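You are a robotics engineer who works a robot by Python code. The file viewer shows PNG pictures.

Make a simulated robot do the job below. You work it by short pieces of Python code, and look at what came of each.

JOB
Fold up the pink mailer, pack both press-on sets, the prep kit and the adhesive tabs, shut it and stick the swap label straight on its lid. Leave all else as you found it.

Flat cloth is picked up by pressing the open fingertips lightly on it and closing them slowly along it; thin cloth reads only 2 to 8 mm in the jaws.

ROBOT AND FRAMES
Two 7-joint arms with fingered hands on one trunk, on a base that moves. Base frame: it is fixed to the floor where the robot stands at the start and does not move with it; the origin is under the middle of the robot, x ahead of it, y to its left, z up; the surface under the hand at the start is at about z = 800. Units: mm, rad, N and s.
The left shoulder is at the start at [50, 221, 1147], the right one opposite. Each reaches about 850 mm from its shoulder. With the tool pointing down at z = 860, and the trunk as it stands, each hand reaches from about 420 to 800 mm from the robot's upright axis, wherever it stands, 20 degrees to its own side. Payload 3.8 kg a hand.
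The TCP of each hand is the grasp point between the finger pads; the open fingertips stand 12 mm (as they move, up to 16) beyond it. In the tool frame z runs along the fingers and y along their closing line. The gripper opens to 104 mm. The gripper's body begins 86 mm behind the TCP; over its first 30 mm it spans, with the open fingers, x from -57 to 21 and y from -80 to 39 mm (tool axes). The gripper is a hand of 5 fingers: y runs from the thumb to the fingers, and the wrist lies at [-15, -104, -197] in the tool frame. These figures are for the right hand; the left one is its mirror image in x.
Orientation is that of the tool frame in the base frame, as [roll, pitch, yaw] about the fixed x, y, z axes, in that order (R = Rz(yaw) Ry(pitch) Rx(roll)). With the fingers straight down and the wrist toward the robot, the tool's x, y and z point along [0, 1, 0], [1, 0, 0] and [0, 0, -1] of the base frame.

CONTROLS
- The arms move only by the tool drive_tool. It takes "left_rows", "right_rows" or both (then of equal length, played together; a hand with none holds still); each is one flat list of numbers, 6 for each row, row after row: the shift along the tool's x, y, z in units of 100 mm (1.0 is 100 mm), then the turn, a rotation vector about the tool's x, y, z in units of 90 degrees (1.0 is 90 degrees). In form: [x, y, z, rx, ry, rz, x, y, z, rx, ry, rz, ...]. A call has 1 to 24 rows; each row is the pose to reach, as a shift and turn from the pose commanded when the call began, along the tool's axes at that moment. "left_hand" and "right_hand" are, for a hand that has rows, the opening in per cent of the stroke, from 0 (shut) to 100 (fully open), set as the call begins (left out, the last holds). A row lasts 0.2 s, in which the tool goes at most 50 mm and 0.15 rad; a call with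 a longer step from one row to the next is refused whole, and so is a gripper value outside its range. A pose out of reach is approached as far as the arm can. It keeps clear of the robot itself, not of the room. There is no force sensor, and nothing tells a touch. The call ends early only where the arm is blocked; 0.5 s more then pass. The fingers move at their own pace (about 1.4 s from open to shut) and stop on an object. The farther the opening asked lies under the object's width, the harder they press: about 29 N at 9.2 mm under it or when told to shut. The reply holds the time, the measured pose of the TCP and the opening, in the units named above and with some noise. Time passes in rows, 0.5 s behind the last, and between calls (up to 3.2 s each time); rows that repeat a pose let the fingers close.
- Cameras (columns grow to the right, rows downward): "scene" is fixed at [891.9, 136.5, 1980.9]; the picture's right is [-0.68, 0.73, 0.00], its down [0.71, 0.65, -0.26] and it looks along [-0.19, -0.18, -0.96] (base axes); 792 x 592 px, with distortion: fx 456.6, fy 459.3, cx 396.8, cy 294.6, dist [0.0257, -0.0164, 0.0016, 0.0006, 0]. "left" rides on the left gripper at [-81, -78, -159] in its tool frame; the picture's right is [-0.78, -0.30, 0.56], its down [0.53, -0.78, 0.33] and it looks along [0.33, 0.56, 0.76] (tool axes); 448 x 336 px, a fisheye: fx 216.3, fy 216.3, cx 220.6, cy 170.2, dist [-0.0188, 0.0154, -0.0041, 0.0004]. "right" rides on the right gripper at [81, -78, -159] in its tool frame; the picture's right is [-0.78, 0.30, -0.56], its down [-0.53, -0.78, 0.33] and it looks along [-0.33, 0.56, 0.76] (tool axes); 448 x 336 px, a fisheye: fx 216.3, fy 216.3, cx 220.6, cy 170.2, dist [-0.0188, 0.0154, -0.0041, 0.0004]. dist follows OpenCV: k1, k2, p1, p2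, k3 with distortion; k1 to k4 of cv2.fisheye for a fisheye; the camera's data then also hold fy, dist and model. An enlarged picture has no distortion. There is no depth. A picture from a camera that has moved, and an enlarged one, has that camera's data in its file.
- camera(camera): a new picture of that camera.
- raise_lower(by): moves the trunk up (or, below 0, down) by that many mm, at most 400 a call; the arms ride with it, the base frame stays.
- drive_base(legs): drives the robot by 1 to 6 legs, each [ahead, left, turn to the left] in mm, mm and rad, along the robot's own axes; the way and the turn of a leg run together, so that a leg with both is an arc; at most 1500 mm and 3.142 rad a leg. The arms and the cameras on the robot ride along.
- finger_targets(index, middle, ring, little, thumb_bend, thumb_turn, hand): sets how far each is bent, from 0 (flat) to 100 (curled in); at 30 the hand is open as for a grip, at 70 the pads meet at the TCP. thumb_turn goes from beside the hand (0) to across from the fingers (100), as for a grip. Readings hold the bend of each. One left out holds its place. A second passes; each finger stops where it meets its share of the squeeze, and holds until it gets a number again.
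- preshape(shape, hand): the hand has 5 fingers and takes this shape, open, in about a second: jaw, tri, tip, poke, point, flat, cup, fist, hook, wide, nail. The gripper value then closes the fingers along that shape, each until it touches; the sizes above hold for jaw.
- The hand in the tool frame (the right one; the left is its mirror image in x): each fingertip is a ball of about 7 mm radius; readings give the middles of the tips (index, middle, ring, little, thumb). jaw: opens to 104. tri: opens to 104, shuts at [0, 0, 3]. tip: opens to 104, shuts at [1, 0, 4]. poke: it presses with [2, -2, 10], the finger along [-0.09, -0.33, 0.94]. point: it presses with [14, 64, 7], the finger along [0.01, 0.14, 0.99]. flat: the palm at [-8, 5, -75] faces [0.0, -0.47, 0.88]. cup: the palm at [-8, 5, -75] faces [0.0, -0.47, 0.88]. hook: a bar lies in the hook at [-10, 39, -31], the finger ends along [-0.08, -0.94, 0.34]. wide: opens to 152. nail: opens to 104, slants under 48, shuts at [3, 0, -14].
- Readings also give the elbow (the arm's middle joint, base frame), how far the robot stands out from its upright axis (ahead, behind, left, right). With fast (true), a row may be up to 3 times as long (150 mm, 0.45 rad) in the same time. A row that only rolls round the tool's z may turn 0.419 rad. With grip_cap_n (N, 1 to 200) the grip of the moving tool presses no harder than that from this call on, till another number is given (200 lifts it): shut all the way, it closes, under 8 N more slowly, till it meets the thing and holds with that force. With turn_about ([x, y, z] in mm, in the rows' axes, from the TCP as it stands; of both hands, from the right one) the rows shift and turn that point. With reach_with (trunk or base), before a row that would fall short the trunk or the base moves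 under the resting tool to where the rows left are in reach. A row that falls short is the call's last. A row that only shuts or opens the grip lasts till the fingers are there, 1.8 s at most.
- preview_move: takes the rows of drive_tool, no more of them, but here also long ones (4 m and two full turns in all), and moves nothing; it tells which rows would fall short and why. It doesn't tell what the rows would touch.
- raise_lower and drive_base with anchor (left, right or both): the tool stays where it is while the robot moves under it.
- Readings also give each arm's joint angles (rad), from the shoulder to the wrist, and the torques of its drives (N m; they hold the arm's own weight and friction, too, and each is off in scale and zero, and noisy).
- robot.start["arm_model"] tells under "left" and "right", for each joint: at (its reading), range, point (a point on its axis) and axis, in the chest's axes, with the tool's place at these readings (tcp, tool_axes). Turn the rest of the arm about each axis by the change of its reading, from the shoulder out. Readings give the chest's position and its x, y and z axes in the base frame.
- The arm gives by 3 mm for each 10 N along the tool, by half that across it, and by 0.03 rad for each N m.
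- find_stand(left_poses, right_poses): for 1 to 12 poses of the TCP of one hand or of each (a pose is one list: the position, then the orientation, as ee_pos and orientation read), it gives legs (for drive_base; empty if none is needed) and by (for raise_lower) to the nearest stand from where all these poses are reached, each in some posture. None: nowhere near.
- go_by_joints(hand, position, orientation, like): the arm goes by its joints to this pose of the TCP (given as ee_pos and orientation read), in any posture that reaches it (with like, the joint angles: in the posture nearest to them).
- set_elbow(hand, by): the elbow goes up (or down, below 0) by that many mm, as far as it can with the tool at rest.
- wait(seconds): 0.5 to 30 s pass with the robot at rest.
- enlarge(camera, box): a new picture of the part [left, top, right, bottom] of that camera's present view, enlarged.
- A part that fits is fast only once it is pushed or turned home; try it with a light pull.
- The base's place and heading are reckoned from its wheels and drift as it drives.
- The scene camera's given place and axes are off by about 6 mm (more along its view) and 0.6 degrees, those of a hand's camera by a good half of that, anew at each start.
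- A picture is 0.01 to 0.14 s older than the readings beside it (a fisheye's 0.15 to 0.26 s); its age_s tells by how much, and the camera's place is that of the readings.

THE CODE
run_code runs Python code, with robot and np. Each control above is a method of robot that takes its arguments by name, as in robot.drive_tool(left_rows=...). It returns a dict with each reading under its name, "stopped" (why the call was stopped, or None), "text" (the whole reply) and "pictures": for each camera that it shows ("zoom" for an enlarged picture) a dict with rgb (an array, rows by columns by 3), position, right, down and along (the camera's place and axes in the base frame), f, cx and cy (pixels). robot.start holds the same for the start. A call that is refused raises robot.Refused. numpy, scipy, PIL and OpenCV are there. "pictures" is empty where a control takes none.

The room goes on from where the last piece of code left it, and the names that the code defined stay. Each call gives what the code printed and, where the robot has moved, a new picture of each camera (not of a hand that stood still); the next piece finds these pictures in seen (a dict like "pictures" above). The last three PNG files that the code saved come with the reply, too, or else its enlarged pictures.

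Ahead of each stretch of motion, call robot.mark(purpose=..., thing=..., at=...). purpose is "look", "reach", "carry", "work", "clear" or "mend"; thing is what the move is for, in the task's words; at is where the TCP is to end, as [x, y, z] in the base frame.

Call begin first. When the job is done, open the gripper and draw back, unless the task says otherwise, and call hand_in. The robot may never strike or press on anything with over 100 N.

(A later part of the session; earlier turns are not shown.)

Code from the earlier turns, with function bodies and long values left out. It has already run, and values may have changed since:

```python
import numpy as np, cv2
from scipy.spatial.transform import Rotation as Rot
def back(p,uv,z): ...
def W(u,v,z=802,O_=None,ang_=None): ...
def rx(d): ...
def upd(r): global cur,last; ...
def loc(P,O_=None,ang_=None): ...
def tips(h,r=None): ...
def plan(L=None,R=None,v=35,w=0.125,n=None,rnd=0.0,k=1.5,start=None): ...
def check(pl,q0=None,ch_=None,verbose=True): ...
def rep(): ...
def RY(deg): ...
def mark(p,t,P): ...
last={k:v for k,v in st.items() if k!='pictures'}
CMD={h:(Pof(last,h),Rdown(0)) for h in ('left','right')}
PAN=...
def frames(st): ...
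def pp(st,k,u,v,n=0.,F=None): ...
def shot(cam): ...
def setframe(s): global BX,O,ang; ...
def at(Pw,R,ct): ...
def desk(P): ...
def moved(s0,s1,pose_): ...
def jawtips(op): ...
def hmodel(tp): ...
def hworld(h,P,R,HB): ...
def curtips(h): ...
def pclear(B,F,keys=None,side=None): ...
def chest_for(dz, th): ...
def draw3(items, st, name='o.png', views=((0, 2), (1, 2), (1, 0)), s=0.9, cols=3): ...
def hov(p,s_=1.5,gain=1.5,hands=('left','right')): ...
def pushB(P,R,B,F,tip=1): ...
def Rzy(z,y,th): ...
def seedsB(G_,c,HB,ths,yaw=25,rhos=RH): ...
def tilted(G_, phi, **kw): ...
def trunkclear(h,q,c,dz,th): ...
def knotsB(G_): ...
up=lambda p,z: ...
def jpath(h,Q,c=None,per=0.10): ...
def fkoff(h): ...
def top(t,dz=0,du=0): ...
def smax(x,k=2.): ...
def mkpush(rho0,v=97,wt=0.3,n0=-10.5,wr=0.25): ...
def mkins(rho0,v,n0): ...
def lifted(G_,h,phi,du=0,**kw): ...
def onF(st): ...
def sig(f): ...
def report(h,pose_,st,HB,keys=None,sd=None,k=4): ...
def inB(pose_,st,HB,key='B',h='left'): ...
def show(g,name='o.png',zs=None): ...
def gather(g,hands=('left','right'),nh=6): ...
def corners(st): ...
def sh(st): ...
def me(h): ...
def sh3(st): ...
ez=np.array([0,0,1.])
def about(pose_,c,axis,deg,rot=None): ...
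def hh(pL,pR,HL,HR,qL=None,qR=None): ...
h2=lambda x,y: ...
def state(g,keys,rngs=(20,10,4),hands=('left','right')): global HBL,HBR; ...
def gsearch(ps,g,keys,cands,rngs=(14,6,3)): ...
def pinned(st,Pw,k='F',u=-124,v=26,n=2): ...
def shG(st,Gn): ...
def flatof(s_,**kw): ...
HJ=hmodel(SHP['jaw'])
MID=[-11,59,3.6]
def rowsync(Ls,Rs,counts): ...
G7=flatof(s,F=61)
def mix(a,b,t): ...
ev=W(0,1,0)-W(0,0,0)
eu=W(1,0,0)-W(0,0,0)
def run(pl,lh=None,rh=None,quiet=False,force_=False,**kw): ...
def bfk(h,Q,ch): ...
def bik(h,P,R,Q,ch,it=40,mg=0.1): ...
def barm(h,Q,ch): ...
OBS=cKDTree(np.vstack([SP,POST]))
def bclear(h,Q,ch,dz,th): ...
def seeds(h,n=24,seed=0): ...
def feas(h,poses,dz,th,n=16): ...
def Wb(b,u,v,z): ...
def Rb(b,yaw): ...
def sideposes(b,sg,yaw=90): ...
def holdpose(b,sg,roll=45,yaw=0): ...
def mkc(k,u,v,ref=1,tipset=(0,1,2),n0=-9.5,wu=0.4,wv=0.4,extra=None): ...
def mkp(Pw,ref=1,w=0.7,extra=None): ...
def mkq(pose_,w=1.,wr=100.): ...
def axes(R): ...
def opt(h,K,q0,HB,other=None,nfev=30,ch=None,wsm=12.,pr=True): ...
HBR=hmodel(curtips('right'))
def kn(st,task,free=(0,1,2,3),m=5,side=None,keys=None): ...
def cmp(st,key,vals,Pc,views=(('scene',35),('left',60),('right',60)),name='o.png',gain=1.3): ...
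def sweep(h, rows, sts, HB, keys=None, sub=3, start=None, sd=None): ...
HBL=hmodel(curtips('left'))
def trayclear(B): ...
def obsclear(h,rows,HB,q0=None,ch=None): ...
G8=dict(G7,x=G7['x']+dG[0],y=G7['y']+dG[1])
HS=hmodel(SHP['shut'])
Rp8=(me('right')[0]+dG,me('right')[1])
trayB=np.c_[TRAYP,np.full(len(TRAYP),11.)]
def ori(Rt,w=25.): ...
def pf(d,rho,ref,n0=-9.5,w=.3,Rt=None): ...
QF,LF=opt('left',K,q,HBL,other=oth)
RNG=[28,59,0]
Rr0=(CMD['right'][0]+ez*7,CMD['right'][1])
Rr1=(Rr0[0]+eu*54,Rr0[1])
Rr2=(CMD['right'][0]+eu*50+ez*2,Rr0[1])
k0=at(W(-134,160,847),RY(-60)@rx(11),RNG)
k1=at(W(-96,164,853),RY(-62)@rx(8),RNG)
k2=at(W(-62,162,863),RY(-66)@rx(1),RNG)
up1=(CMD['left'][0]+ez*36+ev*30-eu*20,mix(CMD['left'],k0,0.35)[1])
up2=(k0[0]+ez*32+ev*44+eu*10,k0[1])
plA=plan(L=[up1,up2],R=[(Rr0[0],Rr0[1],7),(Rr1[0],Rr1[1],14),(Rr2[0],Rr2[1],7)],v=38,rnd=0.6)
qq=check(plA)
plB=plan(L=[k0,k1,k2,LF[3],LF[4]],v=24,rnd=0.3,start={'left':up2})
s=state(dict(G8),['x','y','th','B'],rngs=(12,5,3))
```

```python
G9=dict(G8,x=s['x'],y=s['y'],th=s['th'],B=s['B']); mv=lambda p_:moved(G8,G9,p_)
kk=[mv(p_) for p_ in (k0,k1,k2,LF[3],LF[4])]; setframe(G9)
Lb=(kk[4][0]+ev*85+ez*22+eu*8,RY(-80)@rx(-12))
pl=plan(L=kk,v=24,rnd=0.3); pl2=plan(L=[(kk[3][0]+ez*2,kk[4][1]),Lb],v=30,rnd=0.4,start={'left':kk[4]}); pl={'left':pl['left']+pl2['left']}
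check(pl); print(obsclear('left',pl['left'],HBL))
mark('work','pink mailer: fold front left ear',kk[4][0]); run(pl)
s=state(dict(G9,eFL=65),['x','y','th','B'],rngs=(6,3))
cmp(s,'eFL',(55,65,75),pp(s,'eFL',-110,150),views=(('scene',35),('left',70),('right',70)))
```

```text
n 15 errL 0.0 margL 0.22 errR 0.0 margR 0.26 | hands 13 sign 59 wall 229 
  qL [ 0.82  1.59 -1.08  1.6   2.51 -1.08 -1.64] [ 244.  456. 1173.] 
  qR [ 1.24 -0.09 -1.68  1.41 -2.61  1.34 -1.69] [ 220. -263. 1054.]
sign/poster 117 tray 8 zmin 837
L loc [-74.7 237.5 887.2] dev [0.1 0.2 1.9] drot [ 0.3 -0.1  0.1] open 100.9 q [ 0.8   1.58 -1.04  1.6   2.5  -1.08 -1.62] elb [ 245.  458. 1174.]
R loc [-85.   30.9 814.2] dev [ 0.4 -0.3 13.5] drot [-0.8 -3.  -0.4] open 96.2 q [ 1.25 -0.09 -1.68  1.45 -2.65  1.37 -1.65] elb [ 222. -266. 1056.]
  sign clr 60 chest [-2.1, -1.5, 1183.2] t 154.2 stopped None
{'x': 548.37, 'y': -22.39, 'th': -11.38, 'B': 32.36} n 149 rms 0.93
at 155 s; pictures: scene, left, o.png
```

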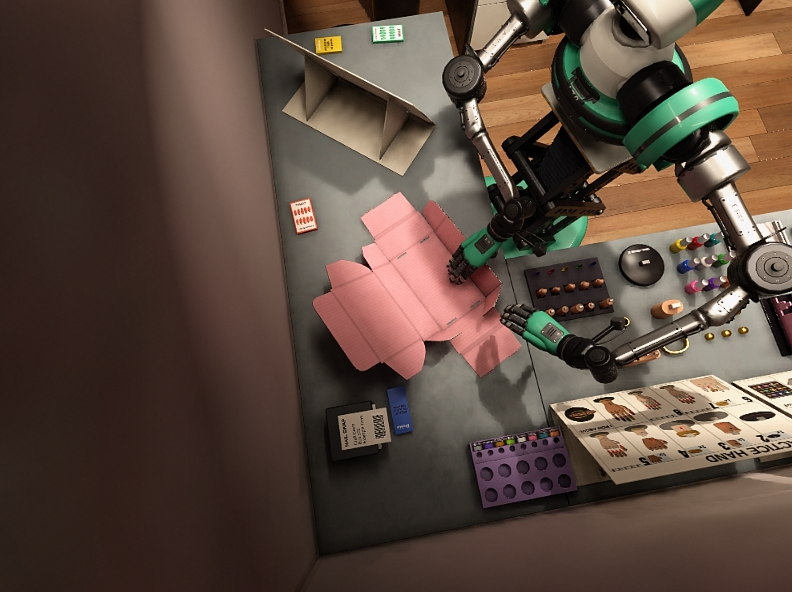

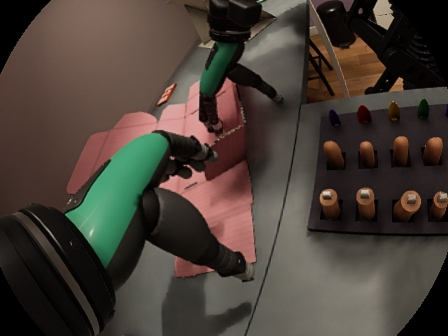

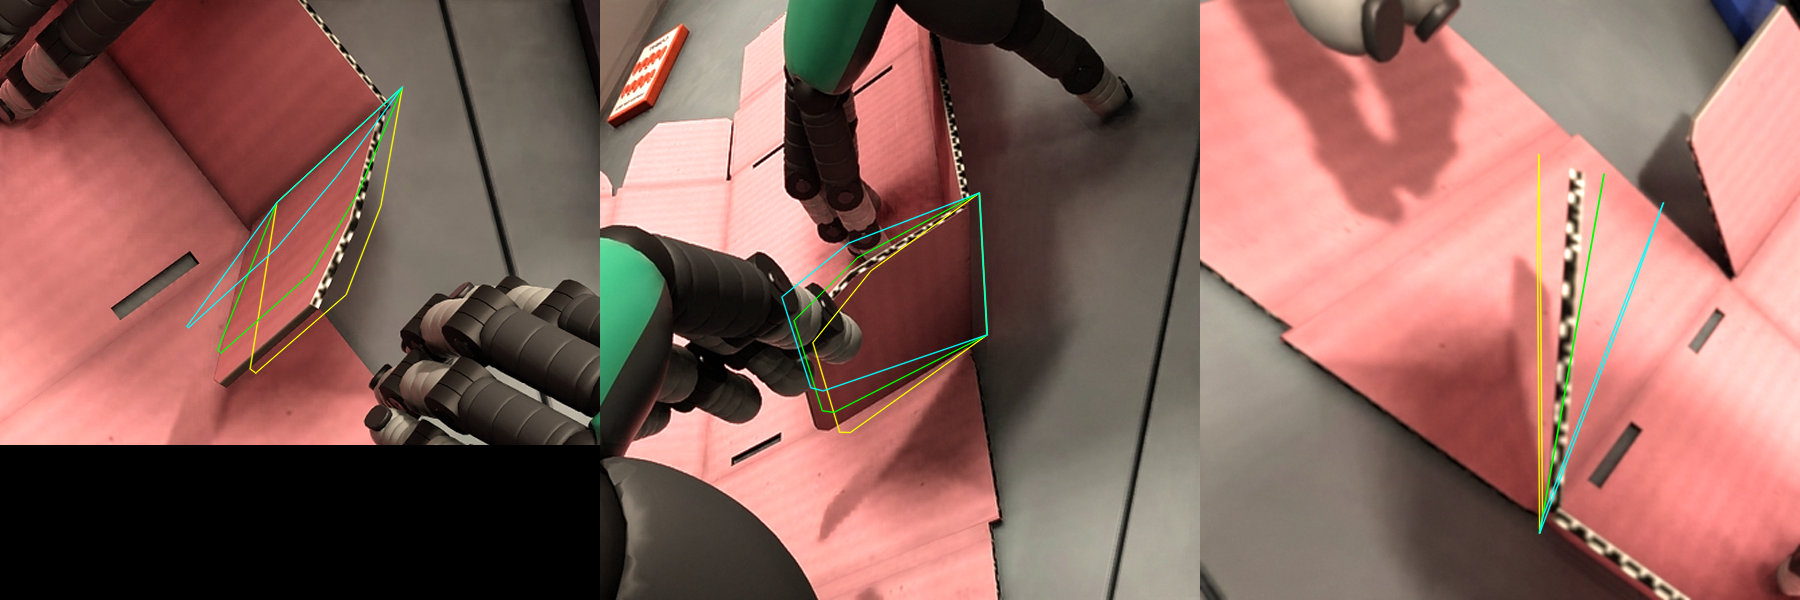

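```python
s=state(dict(G9,eFL=58,x=G9['x']+8),['x','y','th','B','F'],rngs=(14,6,3))
print(loc([s['x'],s['y'],803]),inB(me('right'),s,HBR,'base','right').round().tolist(),curtips('right').tolist())
show(s)
```

```text
{'x': 557.12, 'y': -23.19, 'th': -11.53, 'B': 33.71, 'F': 61.46} n 420 rms 0.90
[ 14.26   1.34 803.  ] [[-41.0, 38.0, 10.0], [-47.0, 21.0, 7.0], [-39.0, 5.0, 12.0], [-43.0, -10.0, 31.0], [-158.0, 28.0, 8.0]] [[5.9, 58.4, 2.5], [-11.7, 51.7, 5.0], [-27.9, 58.9, 0.3], [-42.9, 55.0, -18.7], [-0.1, -59.0, 2.1]]
at 155 s; pictures: o.png
```

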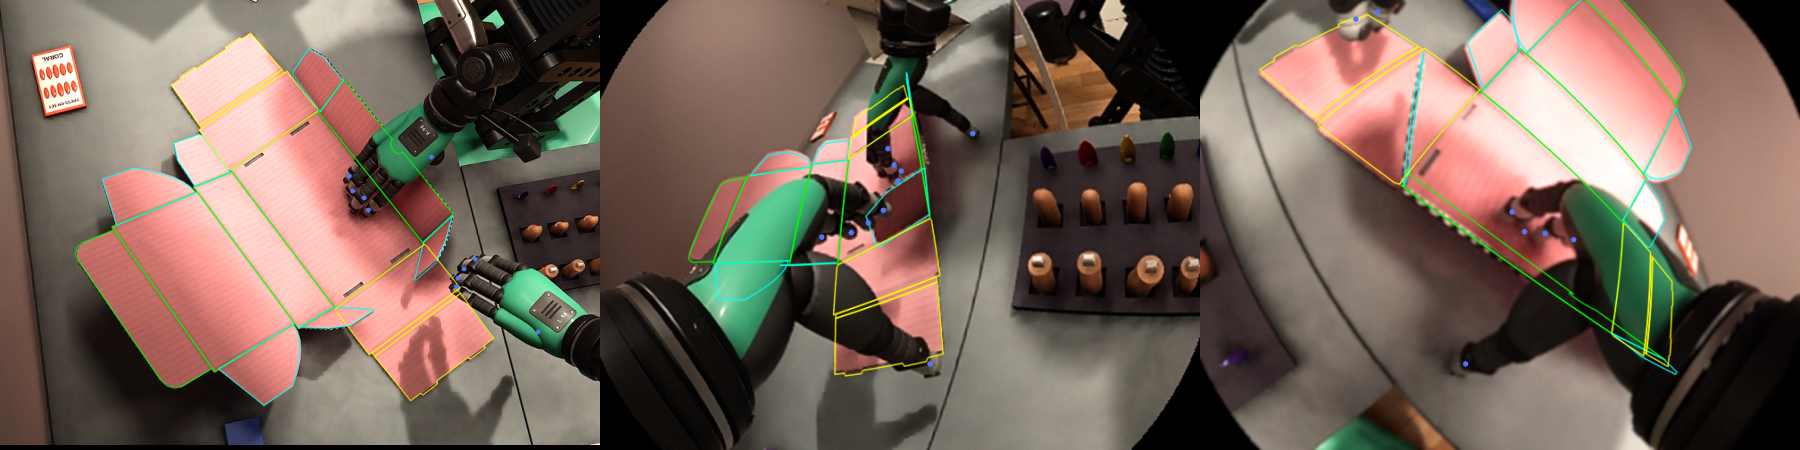

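```python
G9=dict(G9,x=s['x'],y=s['y'],th=s['th'],B=33.5,F=61.5,eFL=58,eBL=57); setframe(G9); ev=W(0,1,0)-W(0,0,0); eu=W(1,0,0)-W(0,0,0)
p=shot('scene'); print('dispenser base',back(p,[(327,404),(368,401),(380,452),(333,460)],801).round().tolist(),'top',back(p,[(337,417),(385,409),(387,444),(343,451)],886).round().tolist())
def backpivot(G_,phi,**kw):
    a=np.radians(G_['th']); e=np.array([np.cos(a),np.sin(a)]); b=np.array([G_['x'],G_['y']])+74.5*e; p_=np.radians(phi); c=b-74.5*np.cos(p_)*e
    return dict(G_,x=c[0],y=c[1],z=803+74.5*np.sin(p_)+0.5,pitch=phi,**kw)
P=W(-30,0); G10=dict(G9,x=P[0],y=P[1],F=66); SL=backpivot(G10,21,F=70,B=31)
print('tuck corner',pp(SL,'T',360,95).round(),'dust',pp(SL,'dL',263,171).round(),'flap edge',loc(pp(SL,'iL',-45,270)).round())
setframe(G10); H70=hmodel(jawtips(72))
sdS={'iL':-1,'oL':-1}
def tf(v,n0,u=-42,Rt=None,wo=15): return mkc('iL',u,v,ref=4,tipset=(4,),n0=n0,wu=.4,wv=.6,extra=ori(Rt,wo) if Rt is not None else None)
def kt(st,task,m=4): return dict(st=st,task=task,free=[4],m=m)
Rpin=(pp(SL,'F',-124,-22,2),RY(6)); oP=hworld('right',*Rpin,HS); oth=np.vstack([oP,trayB])
Rpr=at(W(-22,-22,811),RY(6)@rx(2),MID); oth2=np.vstack([hworld('right',*Rpr,HJ),trayB])
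K=[dict(kt(SL,tf(286,-26,Rt=RY(-85)@rx(-35))),other=oth),dict(kt(SL,tf(255,-22,Rt=RY(-85)@rx(-35))),other=oth),
   dict(kt(dict(G10,oL=20),tf(252,-9.5,Rt=RY(-85)@rx(-35))),other=oth),
   dict(kt(dict(G10,oL=42,rL=8),tf(246,-9.5,Rt=RY(-85)@rx(-25))),other=oth2),
   dict(kt(dict(G10,oL=68,rL=18,eFL=72,eBL=68),tf(240,-9.5,Rt=RY(-85)@rx(-12))),other=oth2),
   dict(kt(dict(G10,oL=95,rL=28,eFL=95,eBL=95),tf(234,-9.5,Rt=RY(-85)@rx(5))),other=oth2)]
QS,LS=opt('left',K,np.array(last['left_joint angles']),H70,nfev=40)
print(QS.round(2)); print(obsclear('left',LS,H70,QS[0]))
for k,p_ in zip(K,LS): print(inB(p_,k['st'],H70,'iL')[[4,0,1,2]].round().tolist(),hh(p_,Rpr,H70,HJ,QS[0])[0])
draw3([(K[i]['st'],[hworld('left',*LS[i],H70),oP if i<3 else oth2[:52]]) for i in (1,5)],G10)
```

```text
dispenser base [[989.0, -13.0, 801.0], [914.0, 58.0, 801.0], [981.0, 162.0, 801.0], [1072.0, 91.0, 801.0]] top [[987.0, 36.0, 886.0], [899.0, 105.0, 886.0], [952.0, 161.0, 886.0], [1031.0, 98.0, 886.0]]
tuck corner [895.   5. 853.] dust [817.  98. 836.] flap edge [-67. 270. 846.]
cost 332
[-35.0, 249.0, 843.0] y [0.18, -0.88, 0.44] z [-0.02, -0.45, -0.89] tip1 [-17.0, 211.0, 857.0] th [-43.0, 286.0, 822.0] ['0:iL 4', '1:iL 8', '33:iL 13'] zmin 814 m 0.26
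[-35.0, 216.0, 845.0] y [0.17, -0.92, 0.36] z [-0.07, -0.38, -0.92] tip1 [-17.0, 177.0, 856.0] th [-42.0, 255.0, 828.0] ['33:iL -6', '34:iL -2', '0:oL 3'] zmin 820 m 0.37
[-35.0, 207.0, 857.0] y [0.15, -0.96, 0.25] z [-0.07, -0.26, -0.96] tip1 [-18.0, 166.0, 863.0] th [-42.0, 248.0, 844.0] ['34:iL -5', '4:iL -3', '0:eFL 3'] zmin 836 m 0.49
[-37.0, 173.0, 898.0] y [0.09, -0.98, 0.2] z [-0.05, -0.2, -0.98] tip1 [-22.0, 131.0, 902.0] th [-41.0, 215.0, 887.0] ['33:iL -7', '34:iL -7', '4:iL -0'] zmin 880 m 0.59
[-38.0, 119.0, 928.0] y [0.05, -0.98, 0.2] z [-0.02, -0.21, -0.98] tip1 [-25.0, 76.0, 933.0] th [-40.0, 161.0, 917.0] ['4:iL 1', '33:iL 2', '34:iL 3'] zmin 910 m 0.66
[-43.0, 56.0, 928.0] y [-0.0, -0.98, 0.21] z [0.01, -0.21, -0.98] tip1 [-32.0, 14.0, 933.0] th [-43.0, 98.0, 917.0] ['4:iL -0', '34:iL 9', '33:iL 17'] zmin 909 m 0.71
[[ 0.59  1.28 -0.81  1.13  2.6  -1.38 -1.79]
 [ 0.64  1.28 -0.84  1.26  2.49 -1.3  -1.66]
 [ 0.69  1.33 -0.86  1.39  2.37 -1.23 -1.53]
 [ 0.77  1.37 -0.85  1.57  2.27 -1.21 -1.39]
 [ 0.85  1.34 -0.85  1.71  2.2  -1.16 -1.25]
 [ 0.89  1.25 -0.89  1.8   2.09 -1.09 -1.14]]
sign/poster 31 tray 81 zmin 814
[[-42.0, 286.0, -25.0], [-46.0, 209.0, 13.0], [-30.0, 211.0, 17.0], [-15.0, 215.0, 25.0]] d 194 L0 R6
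[[-43.0, 255.0, -19.0], [-46.0, 175.0, 12.0], [-30.0, 177.0, 16.0], [-15.0, 180.0, 24.0]] d 160 L10 R6
[[-42.0, 254.0, -6.0], [-35.0, 183.0, 42.0], [-18.0, 184.0, 40.0], [-1.0, 187.0, 41.0]] d 147 L15 R6
[[-41.0, 246.0, -9.0], [-39.0, 204.0, 66.0], [-22.0, 203.0, 65.0], [-5.0, 206.0, 65.0]] d 114 L10 R5
[[-40.0, 239.0, -10.0], [-42.0, 250.0, 75.0], [-25.0, 249.0, 75.0], [-9.0, 252.0, 74.0]] d 70 L0 R35
[[-43.0, 234.0, -9.0], [-49.0, 294.0, 53.0], [-32.0, 294.0, 53.0], [-15.0, 297.0, 51.0]] d 18 L0 R35
at 155 s; pictures: o.png
```

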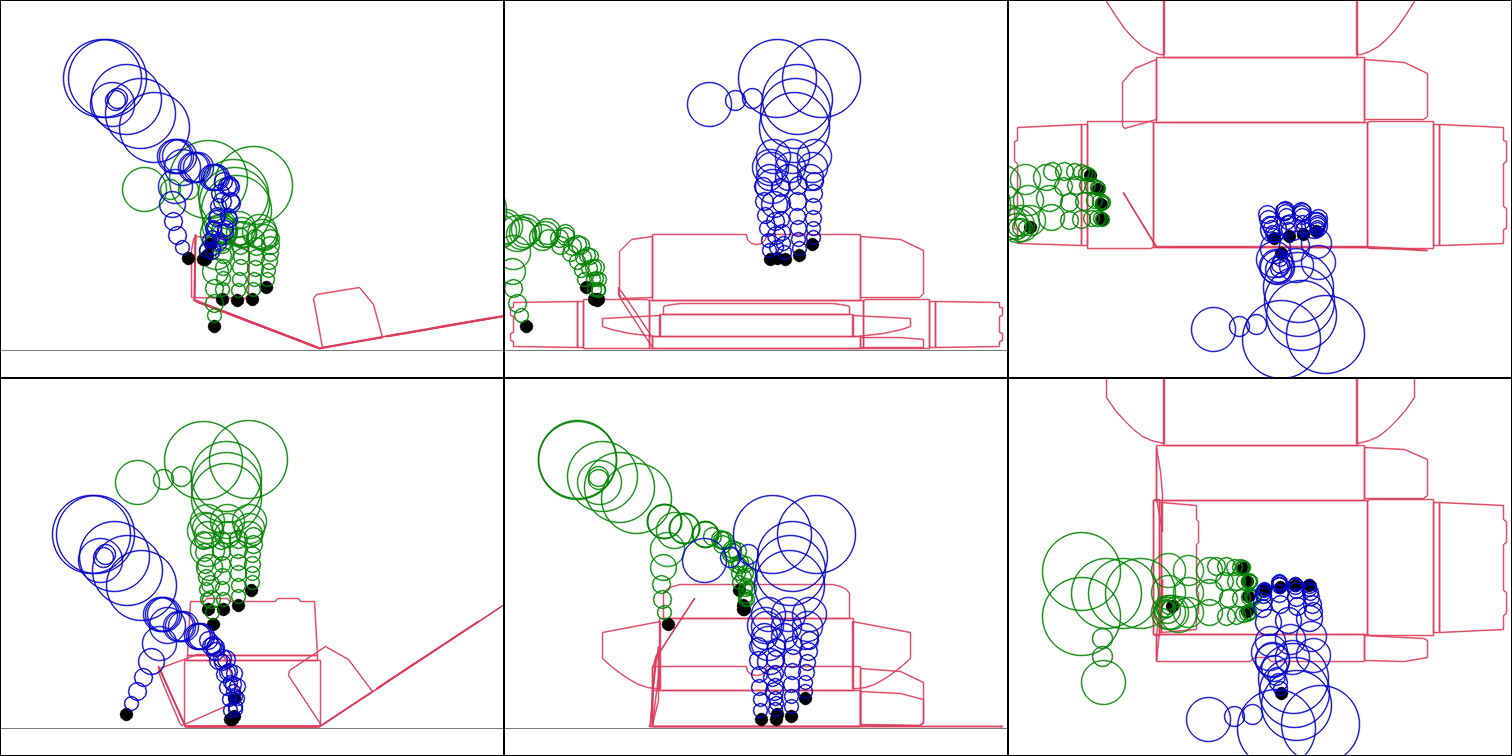

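```python
Rpa=(pp(G9,'F',-124,-20,1),RY(8)@rx(-12))
Lh=at(W(-45,290,875),RY(-62)@rx(-5),[-6,88,-16])
rup=(CMD['right'][0]+ez*26+eu*4,CMD['right'][1])
pl=plan(L=[(CMD['left'][0]+ez*15+ev*60,mix(CMD['left'],Lh,0.5)[1]),Lh],R=[(rup[0],rup[1],18),Rpa],v=30,rnd=0.5); qq=check(pl)
print(obsclear('left',pl['left'],HBL),'|',obsclear('right',pl['right'],HBR)); print(sweep('right',pl['right'],G9,HJ,keys=['F','eFL','eFR'])); print(sweep('left',pl['left'],G9,HBL))
print(loc(Rpa[0]),loc(CMD['right'][0]))
```

```text
n 7 errL 0.0 margL 0.18 errR 0.0 margR 0.03 | hands 90 sign 55 wall 167 
  qL [ 0.73  1.73 -1.2   1.44  2.68 -0.97 -1.74] [ 217.  465. 1201.] 
  qR [ 1.32  0.16 -1.73  1.78 -2.83  1.34 -1.6 ] [ 204. -335. 1072.]
sign/poster 50 tray 82 zmin 837 | sign/poster 56 tray 106 zmin 790
['30:F -3', '30:F 2', '31:F 5', '31:F 11', '31:F 17', '32:F 22', '32:F 24']
['1:eFL 29', '1:eFL 42', '1:eFL 67', '1:iL 77', '1:iL 64', '1:iL 61', '1:iL 61']
[-67.24 -20.   846.98] [-69.39  30.71 800.66]
at 155 s; pictures: none, as the robot has not moved
```

```python
Rpa=(pp(G9,'F',-124,-20,2),RY(8)@rx(-7))
pl=plan(L=[(CMD['left'][0]+ez*15+ev*60,mix(CMD['left'],Lh,0.5)[1]),Lh],R=[(rup[0],rup[1],18),Rpa],v=30,rnd=0.5); qq=check(pl)
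mark('reach','pink mailer: front wall and left side flap',Rpa[0]); run(pl,quiet=True)
r=upd(robot.finger_targets(hand='left',index=11,middle=11,ring=11,little=11,thumb_bend=25,thumb_turn=0)); rep()
print(curtips('left').tolist())
s=state(dict(G9),['x','y','z','th','pitch','B','F'],rngs=(14,6,3)); print(loc([s['x'],s['y'],s['z']]))
show(s)
```

```text
n 7 errL 0.0 margL 0.18 errR 0.0 margR 0.15 | hands 90 sign 54 wall 167 
  qL [ 0.73  1.73 -1.2   1.44  2.68 -0.97 -1.74] [ 217.  465. 1201.] 
  qR [ 1.32  0.15 -1.69  1.74 -2.71  1.33 -1.68] [ 206. -333. 1074.]
L loc [-80.1 369.1 853.2] dev [0.1 0.1 1.8] drot [ 0.1  0.3 -0.4] open 139.8 q [ 0.73  1.74 -1.19  1.46  2.67 -0.96 -1.73] elb [ 219.  467. 1203.]
R loc [-66.  -19.8 846.9] dev [ 0.4  0.2 -0.6] drot [-0.1 -0.1 -0.1] open 98.5 q [ 1.32  0.15 -1.68  1.76 -2.72  1.34 -1.68] elb [ 207. -337. 1075.]
  sign clr 53 chest [0.1, 0.2, 1181.1] t 158.8 stopped None
[[10.0, 84.0, -11.4], [-11.3, 90.8, -5.9], [-29.8, 85.1, -12.9], [-49.0, 68.9, -27.5], [57.5, -62.6, -13.6]]
{'x': 556.92, 'y': -23.29, 'z': 803.57, 'th': -11.54, 'pitch': -0.39, 'B': 33.5, 'F': 61.42} n 481 rms 0.83
[ 29.82  -0.14 803.57]
at 159 s; pictures: scene, right, left, o.png
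```

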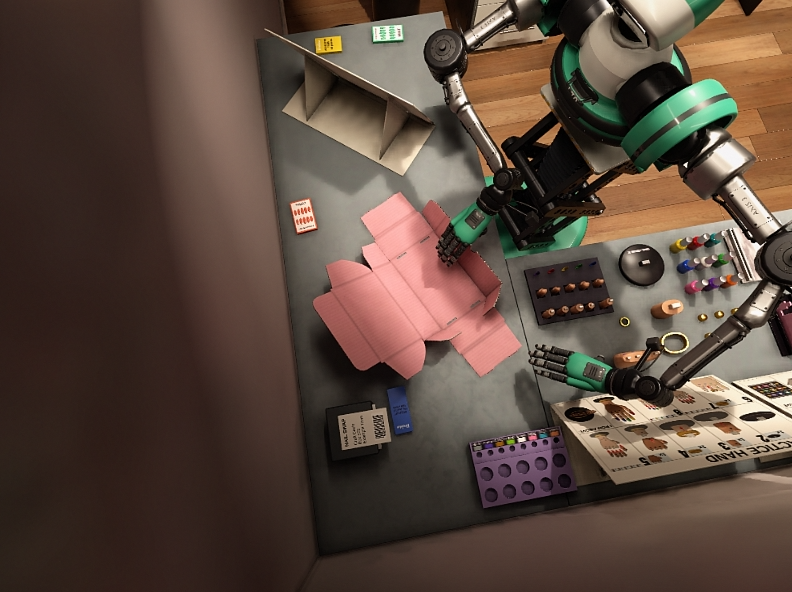

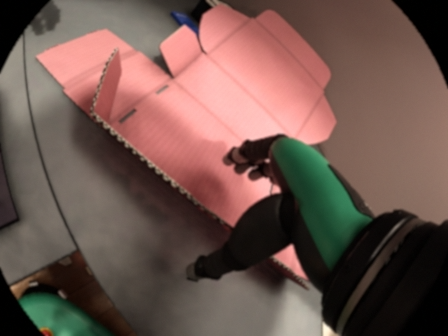

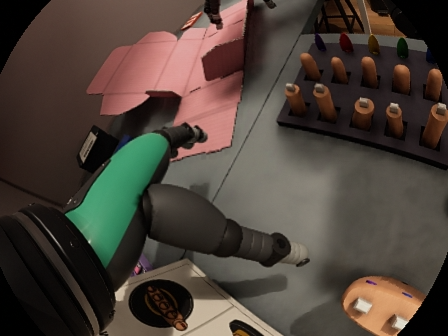

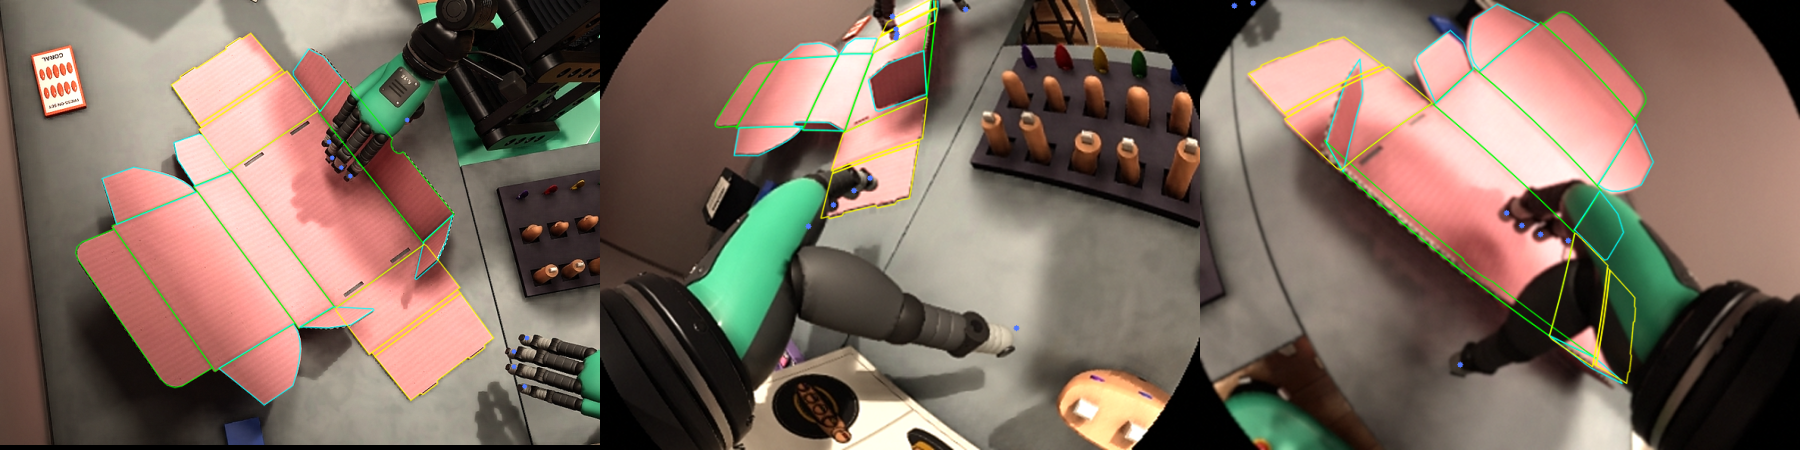

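```python
r=upd(robot.finger_targets(hand='left',thumb_bend=68)); print(curtips('left').tolist())
run({'right':[CMD['right']]},rh=0,grip_cap_n=22,quiet=True)
s=state(dict(G9,F=70),['x','y','z','th','pitch','B','F'],rngs=(14,6,3)); print(loc([s['x'],s['y'],s['z']]),inB(me('right'),s,HBR,'F','right').round().tolist())
p=shot('scene'); print('palm part',back(p,[(614,357),(658,352)],815).round(),'ring',back(p,[(624,321),(674,342)],803).round())
show(s)
```

```text
[[10.0, 84.0, -11.4], [-11.3, 90.8, -5.9], [-29.8, 85.1, -12.9], [-49.5, 70.0, -28.3], [81.2, -3.2, -32.2]]
{'x': 553.1, 'y': -21.96, 'z': 803.17, 'th': -12.13, 'pitch': -0.64, 'B': 33.87, 'F': 69.06} n 496 rms 0.81
[ 25.82   0.4  803.17] [[-118.0, -11.0, 3.0], [-119.0, -32.0, 4.0], [-122.0, -47.0, 4.0], [-121.0, -58.0, 50.0], [-124.0, -19.0, -9.0]]
palm part [[411. 441. 815.]
 [325. 515. 815.]] ring [[312. 409. 803.]
 [270. 534. 803.]]
at 164 s; pictures: scene, right, left, o.png
```

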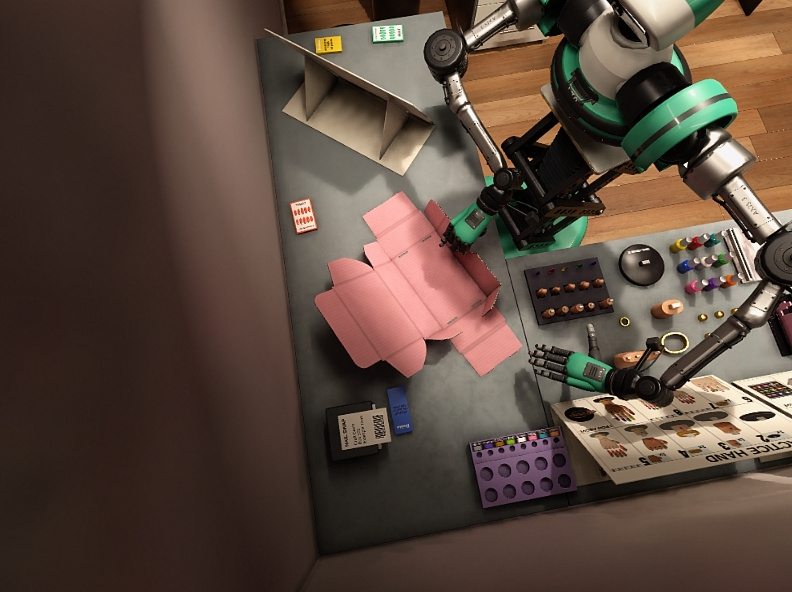

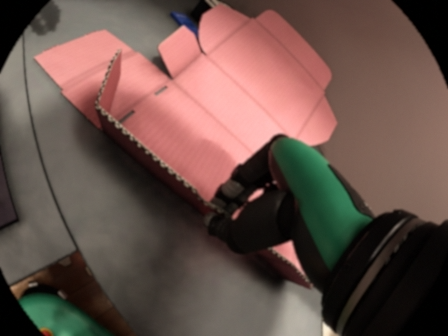

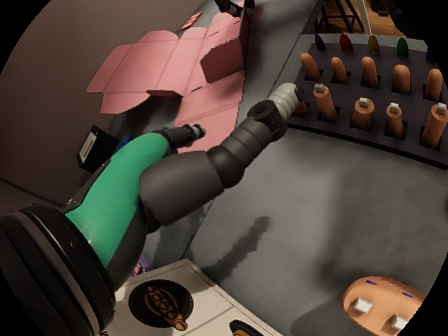

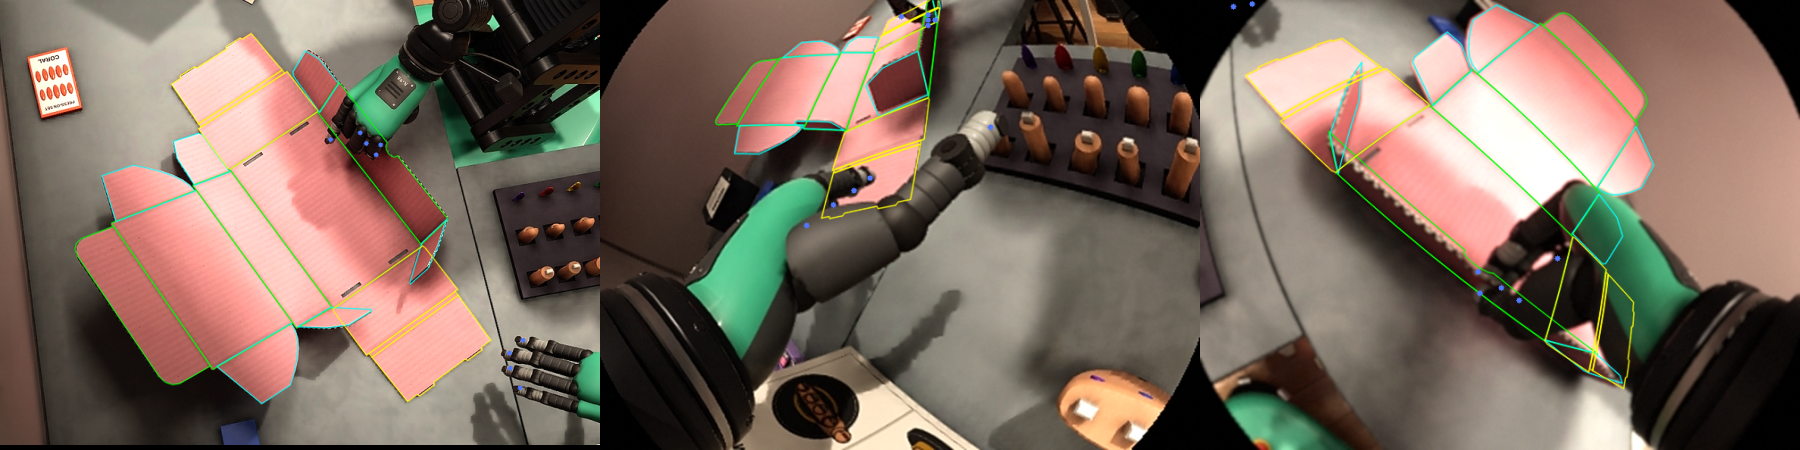

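```python
G10=dict(G9,x=s['x'],y=s['y'],th=s['th'],F=66,B=33.7); setframe(G10); ev=W(0,1,0)-W(0,0,0); eu=W(1,0,0)-W(0,0,0)
Fs=frames(s)['F']; relP=Fs[0].T@(CMD['right'][0]-Fs[1]); relR=Fs[0].T@CMD['right'][1]
def onW(st): Ft=frames(st)['F']; return (Ft[1]+Ft[0]@relP,Ft[0]@relR)
SL=backpivot(G10,20,F=66,B=31); Rpin=onW(SL); print(loc(CMD['right'][0]),loc(Rpin[0]),axes(Rpin[1]))
print('tuck corner',pp(SL,'T',360,95).round(),'dust',pp(SL,'dL',263,171).round())
def obsres(B,m=30): return [0.7*max(0,m-(OBS.query(B[:,:3])[0]-B[:,3]).min())]
def tf(v,n0,u=-42,Rt=None,wo=15,k='iL',ref=0,ts=(0,1,2),wu=.3,wv=.6):
    return mkc(k,u,v,ref=ref,tipset=ts,n0=n0,wu=wu,wv=wv,extra=lambda P,R,B,F:list(wo*Rot.from_matrix(R@Rt.T).as_rotvec())+obsres(B))
oP=hworld('right',*Rpin,HBR); oth=np.vstack([oP,trayB+[0,0,0,8]])
Rpr=at(W(-22,-18,811),RY(6)@rx(2),MID); oth2=np.vstack([hworld('right',*Rpr,HJ),trayB+[0,0,0,8]])
def kt(st,task,o,m=3,free=(0,1,2)): return dict(st=st,task=task,free=list(free),m=m,other=o)
Y=-75
K=[kt(SL,tf(285,-24,u=-48,Rt=RY(Y)),oth),kt(SL,tf(259,-22,u=-48,Rt=RY(Y)),oth,m=1),
   kt(dict(G10,oL=17),tf(258,-11,Rt=RY(Y)@rx(-5)),oth,m=-0.5),
   kt(dict(G10,oL=42,rL=8),tf(248,-9.5,u=-30,Rt=RY(Y-5)@rx(-5)),oth2,m=0),
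   kt(dict(G10,oL=68,rL=15,eFL=72,eBL=68),tf(232,-9.5,u=-25,Rt=RY(Y-8)@rx(0)),oth2),
   kt(dict(G10,oL=98,rL=22,eFL=98,eBL=98),tf(214,-9.5,u=-20,Rt=RY(Y-10)@rx(5)),oth2)]
QS,LS=opt('left',K,np.array(last['left_joint angles']),HBL,nfev=40)
print(QS.round(2)); print(obsclear('left',LS,HBL,QS[0]))
for k,p_ in zip(K,LS): print(inB(p_,k['st'],HBL,'iL')[[0,1,2]].round().tolist(),hh(p_,Rpr,HBL,HJ,QS[0])[0])
draw3([(K[i]['st'],[hworld('left',*LS[i],HBL),oth if i<3 else oth2[:52]]) for i in (1,5)],dict(G10,x=W(0,100)[0],y=W(0,100)[1]))
```

```text
[-91.96 -21.36 847.46] [-68.54 -21.36 902.74] ('y', [0.97, 0.15, -0.18], 'z', [-0.18, 0.02, -0.98])
tuck corner [920.  -4. 858.] dust [843.  91. 839.]
cost 108
[-83.0, 367.0, 802.0] y [0.35, -0.93, 0.0] z [0.04, 0.01, -1.0] tip1 [-40.0, 286.0, 808.0] th [-173.0, 324.0, 861.0] ['8:iL 18', '9:iL 18', '15:iL 19'] zmin 801 m 0.40
[-80.0, 345.0, 800.0] y [0.34, -0.94, 0.04] z [-0.0, -0.04, -1.0] tip1 [-38.0, 264.0, 810.0] th [-168.0, 308.0, 865.0] ['8:iL -1', '14:iL 1', '21:iL 3'] zmin 802 m 0.41
[-60.0, 338.0, 819.0] y [0.36, -0.93, 0.07] z [-0.01, -0.08, -1.0] tip1 [-17.0, 258.0, 831.0] th [-147.0, 302.0, 886.0] ['10:iL -9', '16:iL -3', '15:iL -2'] zmin 824 m 0.43
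[-39.0, 300.0, 864.0] y [0.25, -0.96, 0.14] z [0.03, -0.13, -0.99] tip1 [-6.0, 216.0, 882.0] th [-132.0, 277.0, 928.0] ['9:iL -4', '10:iL -1', '8:iL -0'] zmin 875 m 0.46
[-24.0, 247.0, 885.0] y [0.12, -0.98, 0.15] z [0.03, -0.14, -0.99] tip1 [-2.0, 160.0, 905.0] th [-121.0, 236.0, 948.0] ['1:iL 0', '0:iL 4', '16:iL 5'] zmin 897 m 0.55
[-13.0, 196.0, 884.0] y [0.02, -0.99, 0.11] z [0.03, -0.11, -0.99] tip1 [0.0, 106.0, 900.0] th [-111.0, 192.0, 945.0] ['1:iL -0', '0:iL 8', '16:iL 9'] zmin 892 m 0.66
[[ 0.83  1.54 -1.24  1.29  2.46 -1.01 -1.75]
 [ 0.85  1.48 -1.24  1.26  2.45 -1.07 -1.72]
 [ 0.91  1.45 -1.22  1.21  2.43 -1.12 -1.66]
 [ 1.    1.42 -1.18  1.25  2.4  -1.22 -1.63]
 [ 1.07  1.35 -1.16  1.31  2.31 -1.26 -1.58]
 [ 1.12  1.25 -1.17  1.35  2.2  -1.26 -1.51]]
sign/poster 29 tray 48 zmin 801
[[-58.0, 285.0, -38.0], [-35.0, 286.0, -35.0], [-24.0, 298.0, -22.0]] d 242 L52 R80
[[-56.0, 263.0, -35.0], [-34.0, 264.0, -33.0], [-21.0, 276.0, -21.0]] d 242 L4 R49
[[-39.0, 261.0, -8.0], [-17.0, 261.0, -14.0], [-1.0, 274.0, -12.0]] d 229 L4 R49
[[-28.0, 248.0, -12.0], [-6.0, 243.0, -13.0], [10.0, 255.0, -18.0]] d 193 L4 R49
[[-24.0, 232.0, -13.0], [-2.0, 227.0, -9.0], [15.0, 234.0, -17.0]] d 146 L1 R5
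[[-21.0, 214.0, -17.0], [0.0, 214.0, -9.0], [19.0, 216.0, -18.0]] d 96 L1 R6
at 164 s; pictures: o.png
```

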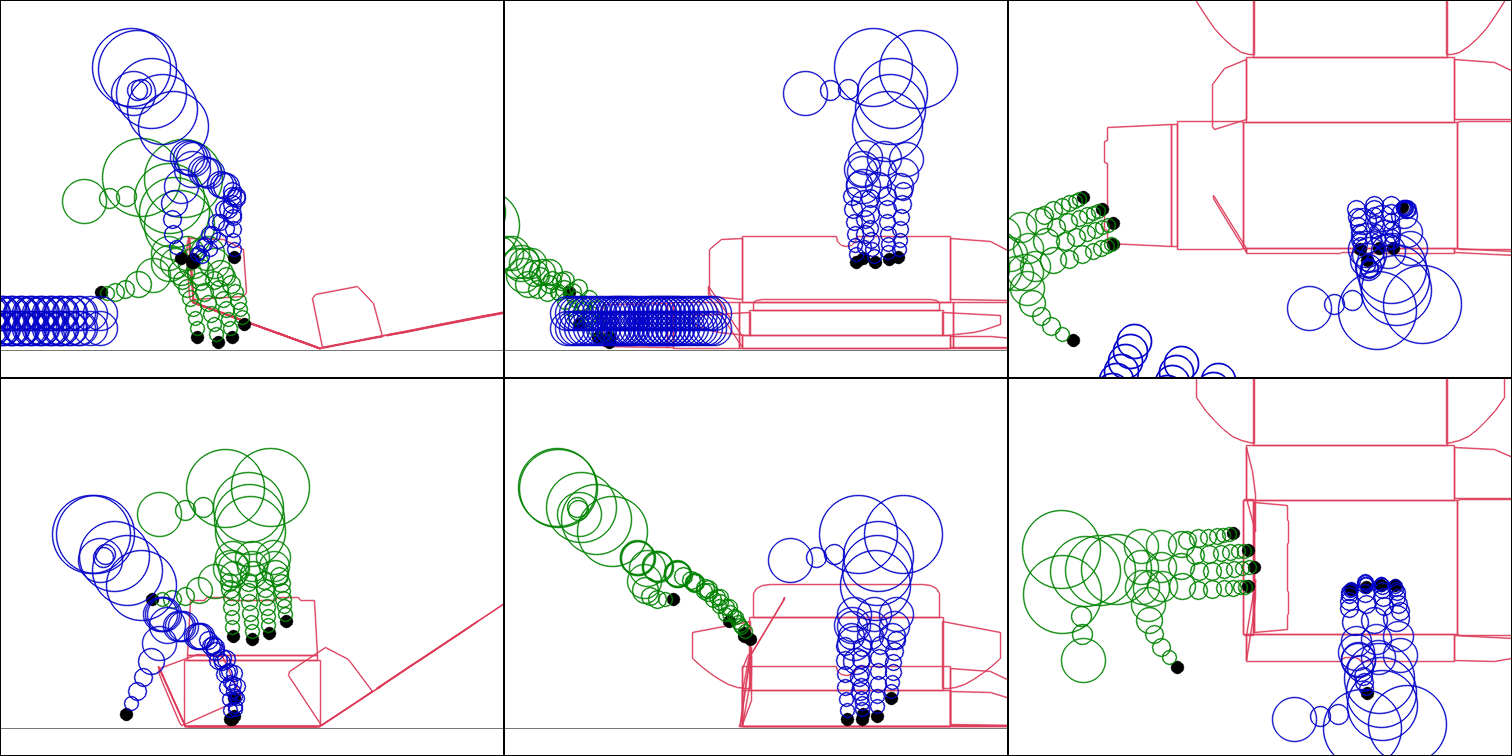

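```python
print(curtips('left').tolist())
FB=list(range(0,3))+list(range(5,23))
def tb(k,v,u,Rt,gap=0.,wo=25,ref=1,zt=None,m=25):
    def f(P,R,B,F):
        c=pclear(B[FB],F,[k],{k:-1})[0]; Lr=(B[ref,:3]-F[k][1])@F[k][0]
        r=[1.2*(-smax(-c,1.)+1.2-gap) if zt is None else 1.0*(B[ref,2]-zt),0.3*(Lr[0]-u),0.8*(Lr[1]-v)]
        return r+list(wo*Rot.from_matrix(R@Rt.T).as_rotvec())+obsres(B,m)
    return f
def kt(st,task,o,m=2,free=FB+[3]+list(range(23,29)),keys=None): return dict(st=st,task=task,free=list(free),m=m,other=o,keys=keys)
noI=[k for k in PAN if k!='iL']; Y=-72
K=[kt(SL,tb('iL',282,-36,RY(Y)@rx(-8),zt=813),oth,keys=noI),kt(SL,tb('iL',254,-36,RY(Y)@rx(-12),zt=812),oth,keys=noI),
   kt(dict(G10,oL=20),tb('iL',247,-30,RY(Y-4)@rx(-14)),oth,keys=noI),
   kt(dict(G10,oL=42,rL=8),tb('iL',241,-15,RY(Y-10)@rx(-12)),oth2,keys=noI),
   kt(dict(G10,oL=68,rL=15,eFL=72,eBL=68),tb('iL',228,-5,RY(Y-14)@rx(-8)),oth2,keys=noI),
   kt(dict(G10,oL=98,rL=20,eFL=98,eBL=98),tb('iL',212,0,RY(Y-16)@rx(-5)),oth2,keys=noI)]
QS,LS=opt('left',K,QS,HBL,nfev=40)
print(obsclear('left',LS,HBL,QS[0]))
for k,p_ in zip(K,LS): print(inB(p_,k['st'],HBL,'iL')[[0,1,2]].round().tolist(),report('left',p_,k['st'],HBL,['iL'],{'iL':-1},k=2))
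draw3([(K[i]['st'],[hworld('left',*LS[i],HBL),oth if i<3 else oth2[:52]]) for i in (1,2,3)],dict(G10,x=W(0,160)[0],y=W(0,160)[1]),views=((1,2),),s=1.1)
```

```text
[[10.0, 84.0, -11.4], [-11.3, 90.8, -5.9], [-29.8, 85.1, -12.9], [-49.5, 70.0, -28.3], [96.7, 7.9, -63.0]]
cost 59
[-81.0, 363.0, 805.0] y [0.35, -0.94, 0.01] z [0.04, 0.0, -1.0] tip1 [-39.0, 282.0, 813.0] th [-171.0, 322.0, 864.0] ['9:iL 12', '15:iL 13', '8:iL 13'] zmin 805 m 0.40
[-77.0, 336.0, 801.0] y [0.32, -0.94, 0.06] z [-0.0, -0.06, -1.0] tip1 [-37.0, 254.0, 812.0] th [-166.0, 301.0, 867.0] ['21:iL -7', '14:iL -7', '8:iL -6'] zmin 804 m 0.41
[-72.0, 334.0, 809.0] y [0.32, -0.95, 0.06] z [-0.03, -0.07, -1.0] tip1 [-32.0, 253.0, 819.0] th [-159.0, 300.0, 877.0] ['8:iL -4', '9:iL -2', '14:iL 0'] zmin 812 m 0.44
[-44.0, 302.0, 861.0] y [0.24, -0.96, 0.12] z [0.02, -0.12, -0.99] tip1 [-11.0, 217.0, 878.0] th [-137.0, 279.0, 926.0] ['9:iL -1', '8:iL 0', '10:iL 2'] zmin 871 m 0.47
[-25.0, 246.0, 886.0] y [0.11, -0.98, 0.15] z [0.03, -0.14, -0.99] tip1 [-3.0, 159.0, 905.0] th [-122.0, 236.0, 948.0] ['1:iL -1', '0:iL 3', '16:iL 4'] zmin 898 m 0.55
[-14.0, 196.0, 882.0] y [0.02, -0.99, 0.11] z [0.02, -0.11, -0.99] tip1 [-1.0, 107.0, 898.0] th [-112.0, 193.0, 943.0] ['1:iL -1', '0:iL 7', '16:iL 8'] zmin 890 m 0.66
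sign/poster 30 tray 43 zmin 804
[[-58.0, 281.0, -33.0], [-35.0, 282.0, -30.0], [-24.0, 293.0, -17.0]] ['9:iL 12', '15:iL 13']
[[-56.0, 254.0, -33.0], [-34.0, 254.0, -30.0], [-21.0, 266.0, -19.0]] ['21:iL -7', '14:iL -7']
[[-54.0, 252.0, -25.0], [-32.0, 250.0, -31.0], [-16.0, 263.0, -30.0]] ['8:iL -4', '9:iL -2']
[[-34.0, 246.0, -15.0], [-11.0, 240.0, -17.0], [5.0, 252.0, -21.0]] ['9:iL -1', '8:iL 0']
[[-26.0, 232.0, -12.0], [-3.0, 228.0, -8.0], [14.0, 235.0, -16.0]] ['1:iL -1', '0:iL 3']
[[-23.0, 213.0, -16.0], [-1.0, 212.0, -8.0], [17.0, 215.0, -17.0]] ['1:iL -1', '0:iL 7']
at 164 s; pictures: o.png
```

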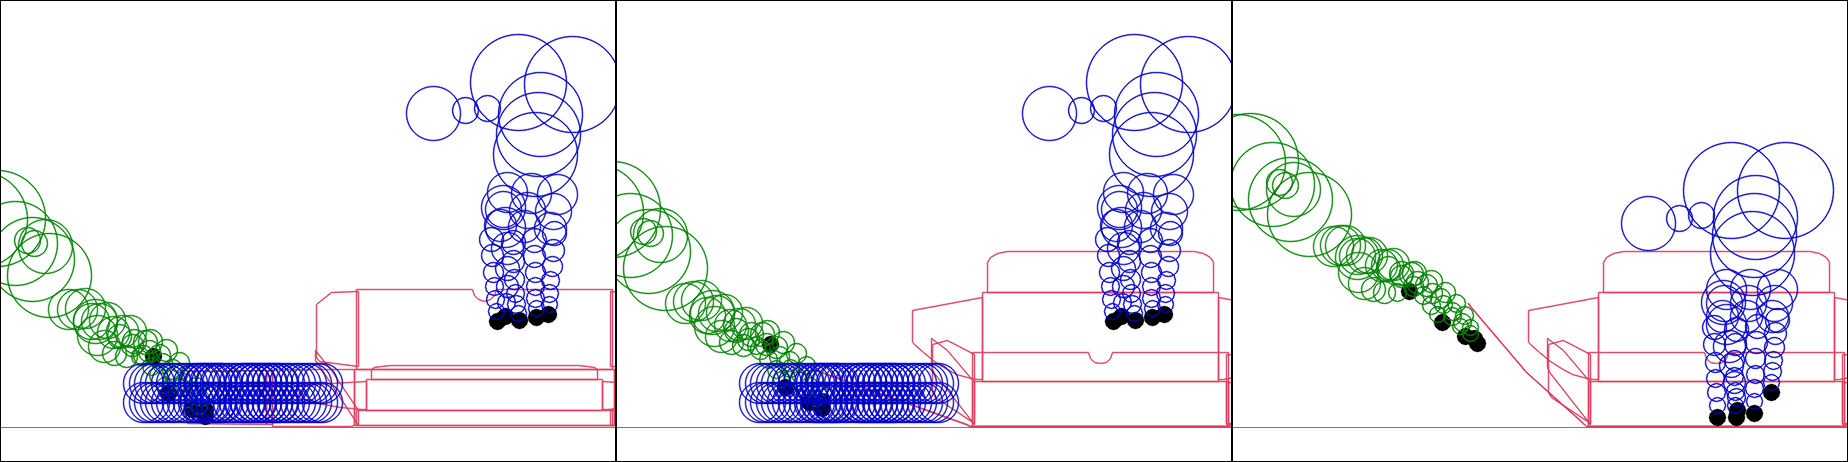

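```python
L0=(LS[0][0]+ev*6,LS[0][1])
pl=plan(L=[L0],R=[onW(backpivot(G10,10,F=67.5)),Rpin],v=18); check(pl); print(obsclear('left',pl['left'],HBL))
mark('reach','pink mailer: under the left side flap',L0[0]); run(pl)
s=state(dict(SL),['x','y','z','th','pitch','roll','B','F'],rngs=(16,8,3)); print(loc(pp(s,'base',74.5,0)),loc(pp(s,'iL',-55,270)),loc(pp(s,'iL',-20,270)))
print(inB(me('left'),s,HBL,'iL').round().tolist(),report('left',me('left'),s,HBL))
show(s)
```

```text
n 5 errL 0.0 margL 0.20 errR 0.0 margR 0.20 | hands 220 sign 44 wall 153 
  qL [ 0.74  1.53 -1.14  1.27  2.46 -1.03 -1.77] [ 251.  452. 1153.] 
  qR [ 1.42  0.09 -1.48  1.52 -2.24  1.39 -1.99] [ 225. -318. 1104.]
sign/poster 26 tray 64 zmin 805
L loc [-79.8 368.3 806. ] dev [ 0.9 -0.6  0.7] drot [ 0.2  0.5 -0.2] open 111.0 q [ 0.74  1.53 -1.13  1.26  2.45 -1.04 -1.76] elb [ 254.  452. 1155.]
R loc [-68.5 -20.8 904.6] dev [0.1 0.6 1.9] drot [-0.  -0.4 -0.1] open 0.8 q [ 1.42  0.09 -1.48  1.54 -2.24  1.39 -1.97] elb [ 226. -321. 1107.]
  sign clr 44 chest [0.1, 0.2, 1181.1] t 165.9 stopped None
{'x': 560.21, 'y': -28.46, 'z': 827.12, 'th': -15.6, 'pitch': 19.16, 'roll': -1.08, 'B': 21.59, 'F': 76.36} n 134 rms 1.33
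[ 78.57  -9.12 802.67] [-28.86 267.85 840.36] [  4.14 265.84 828.88]
[[-79.0, 287.0, -32.0], [-56.0, 289.0, -29.0], [-45.0, 301.0, -17.0], [-39.0, 323.0, 2.0], [-199.0, 320.0, -21.0]] ['16:iL 21', '15:iL 21', '9:iL 23', '22:iL 23']
at 166 s; pictures: scene, right, left, o.png
```

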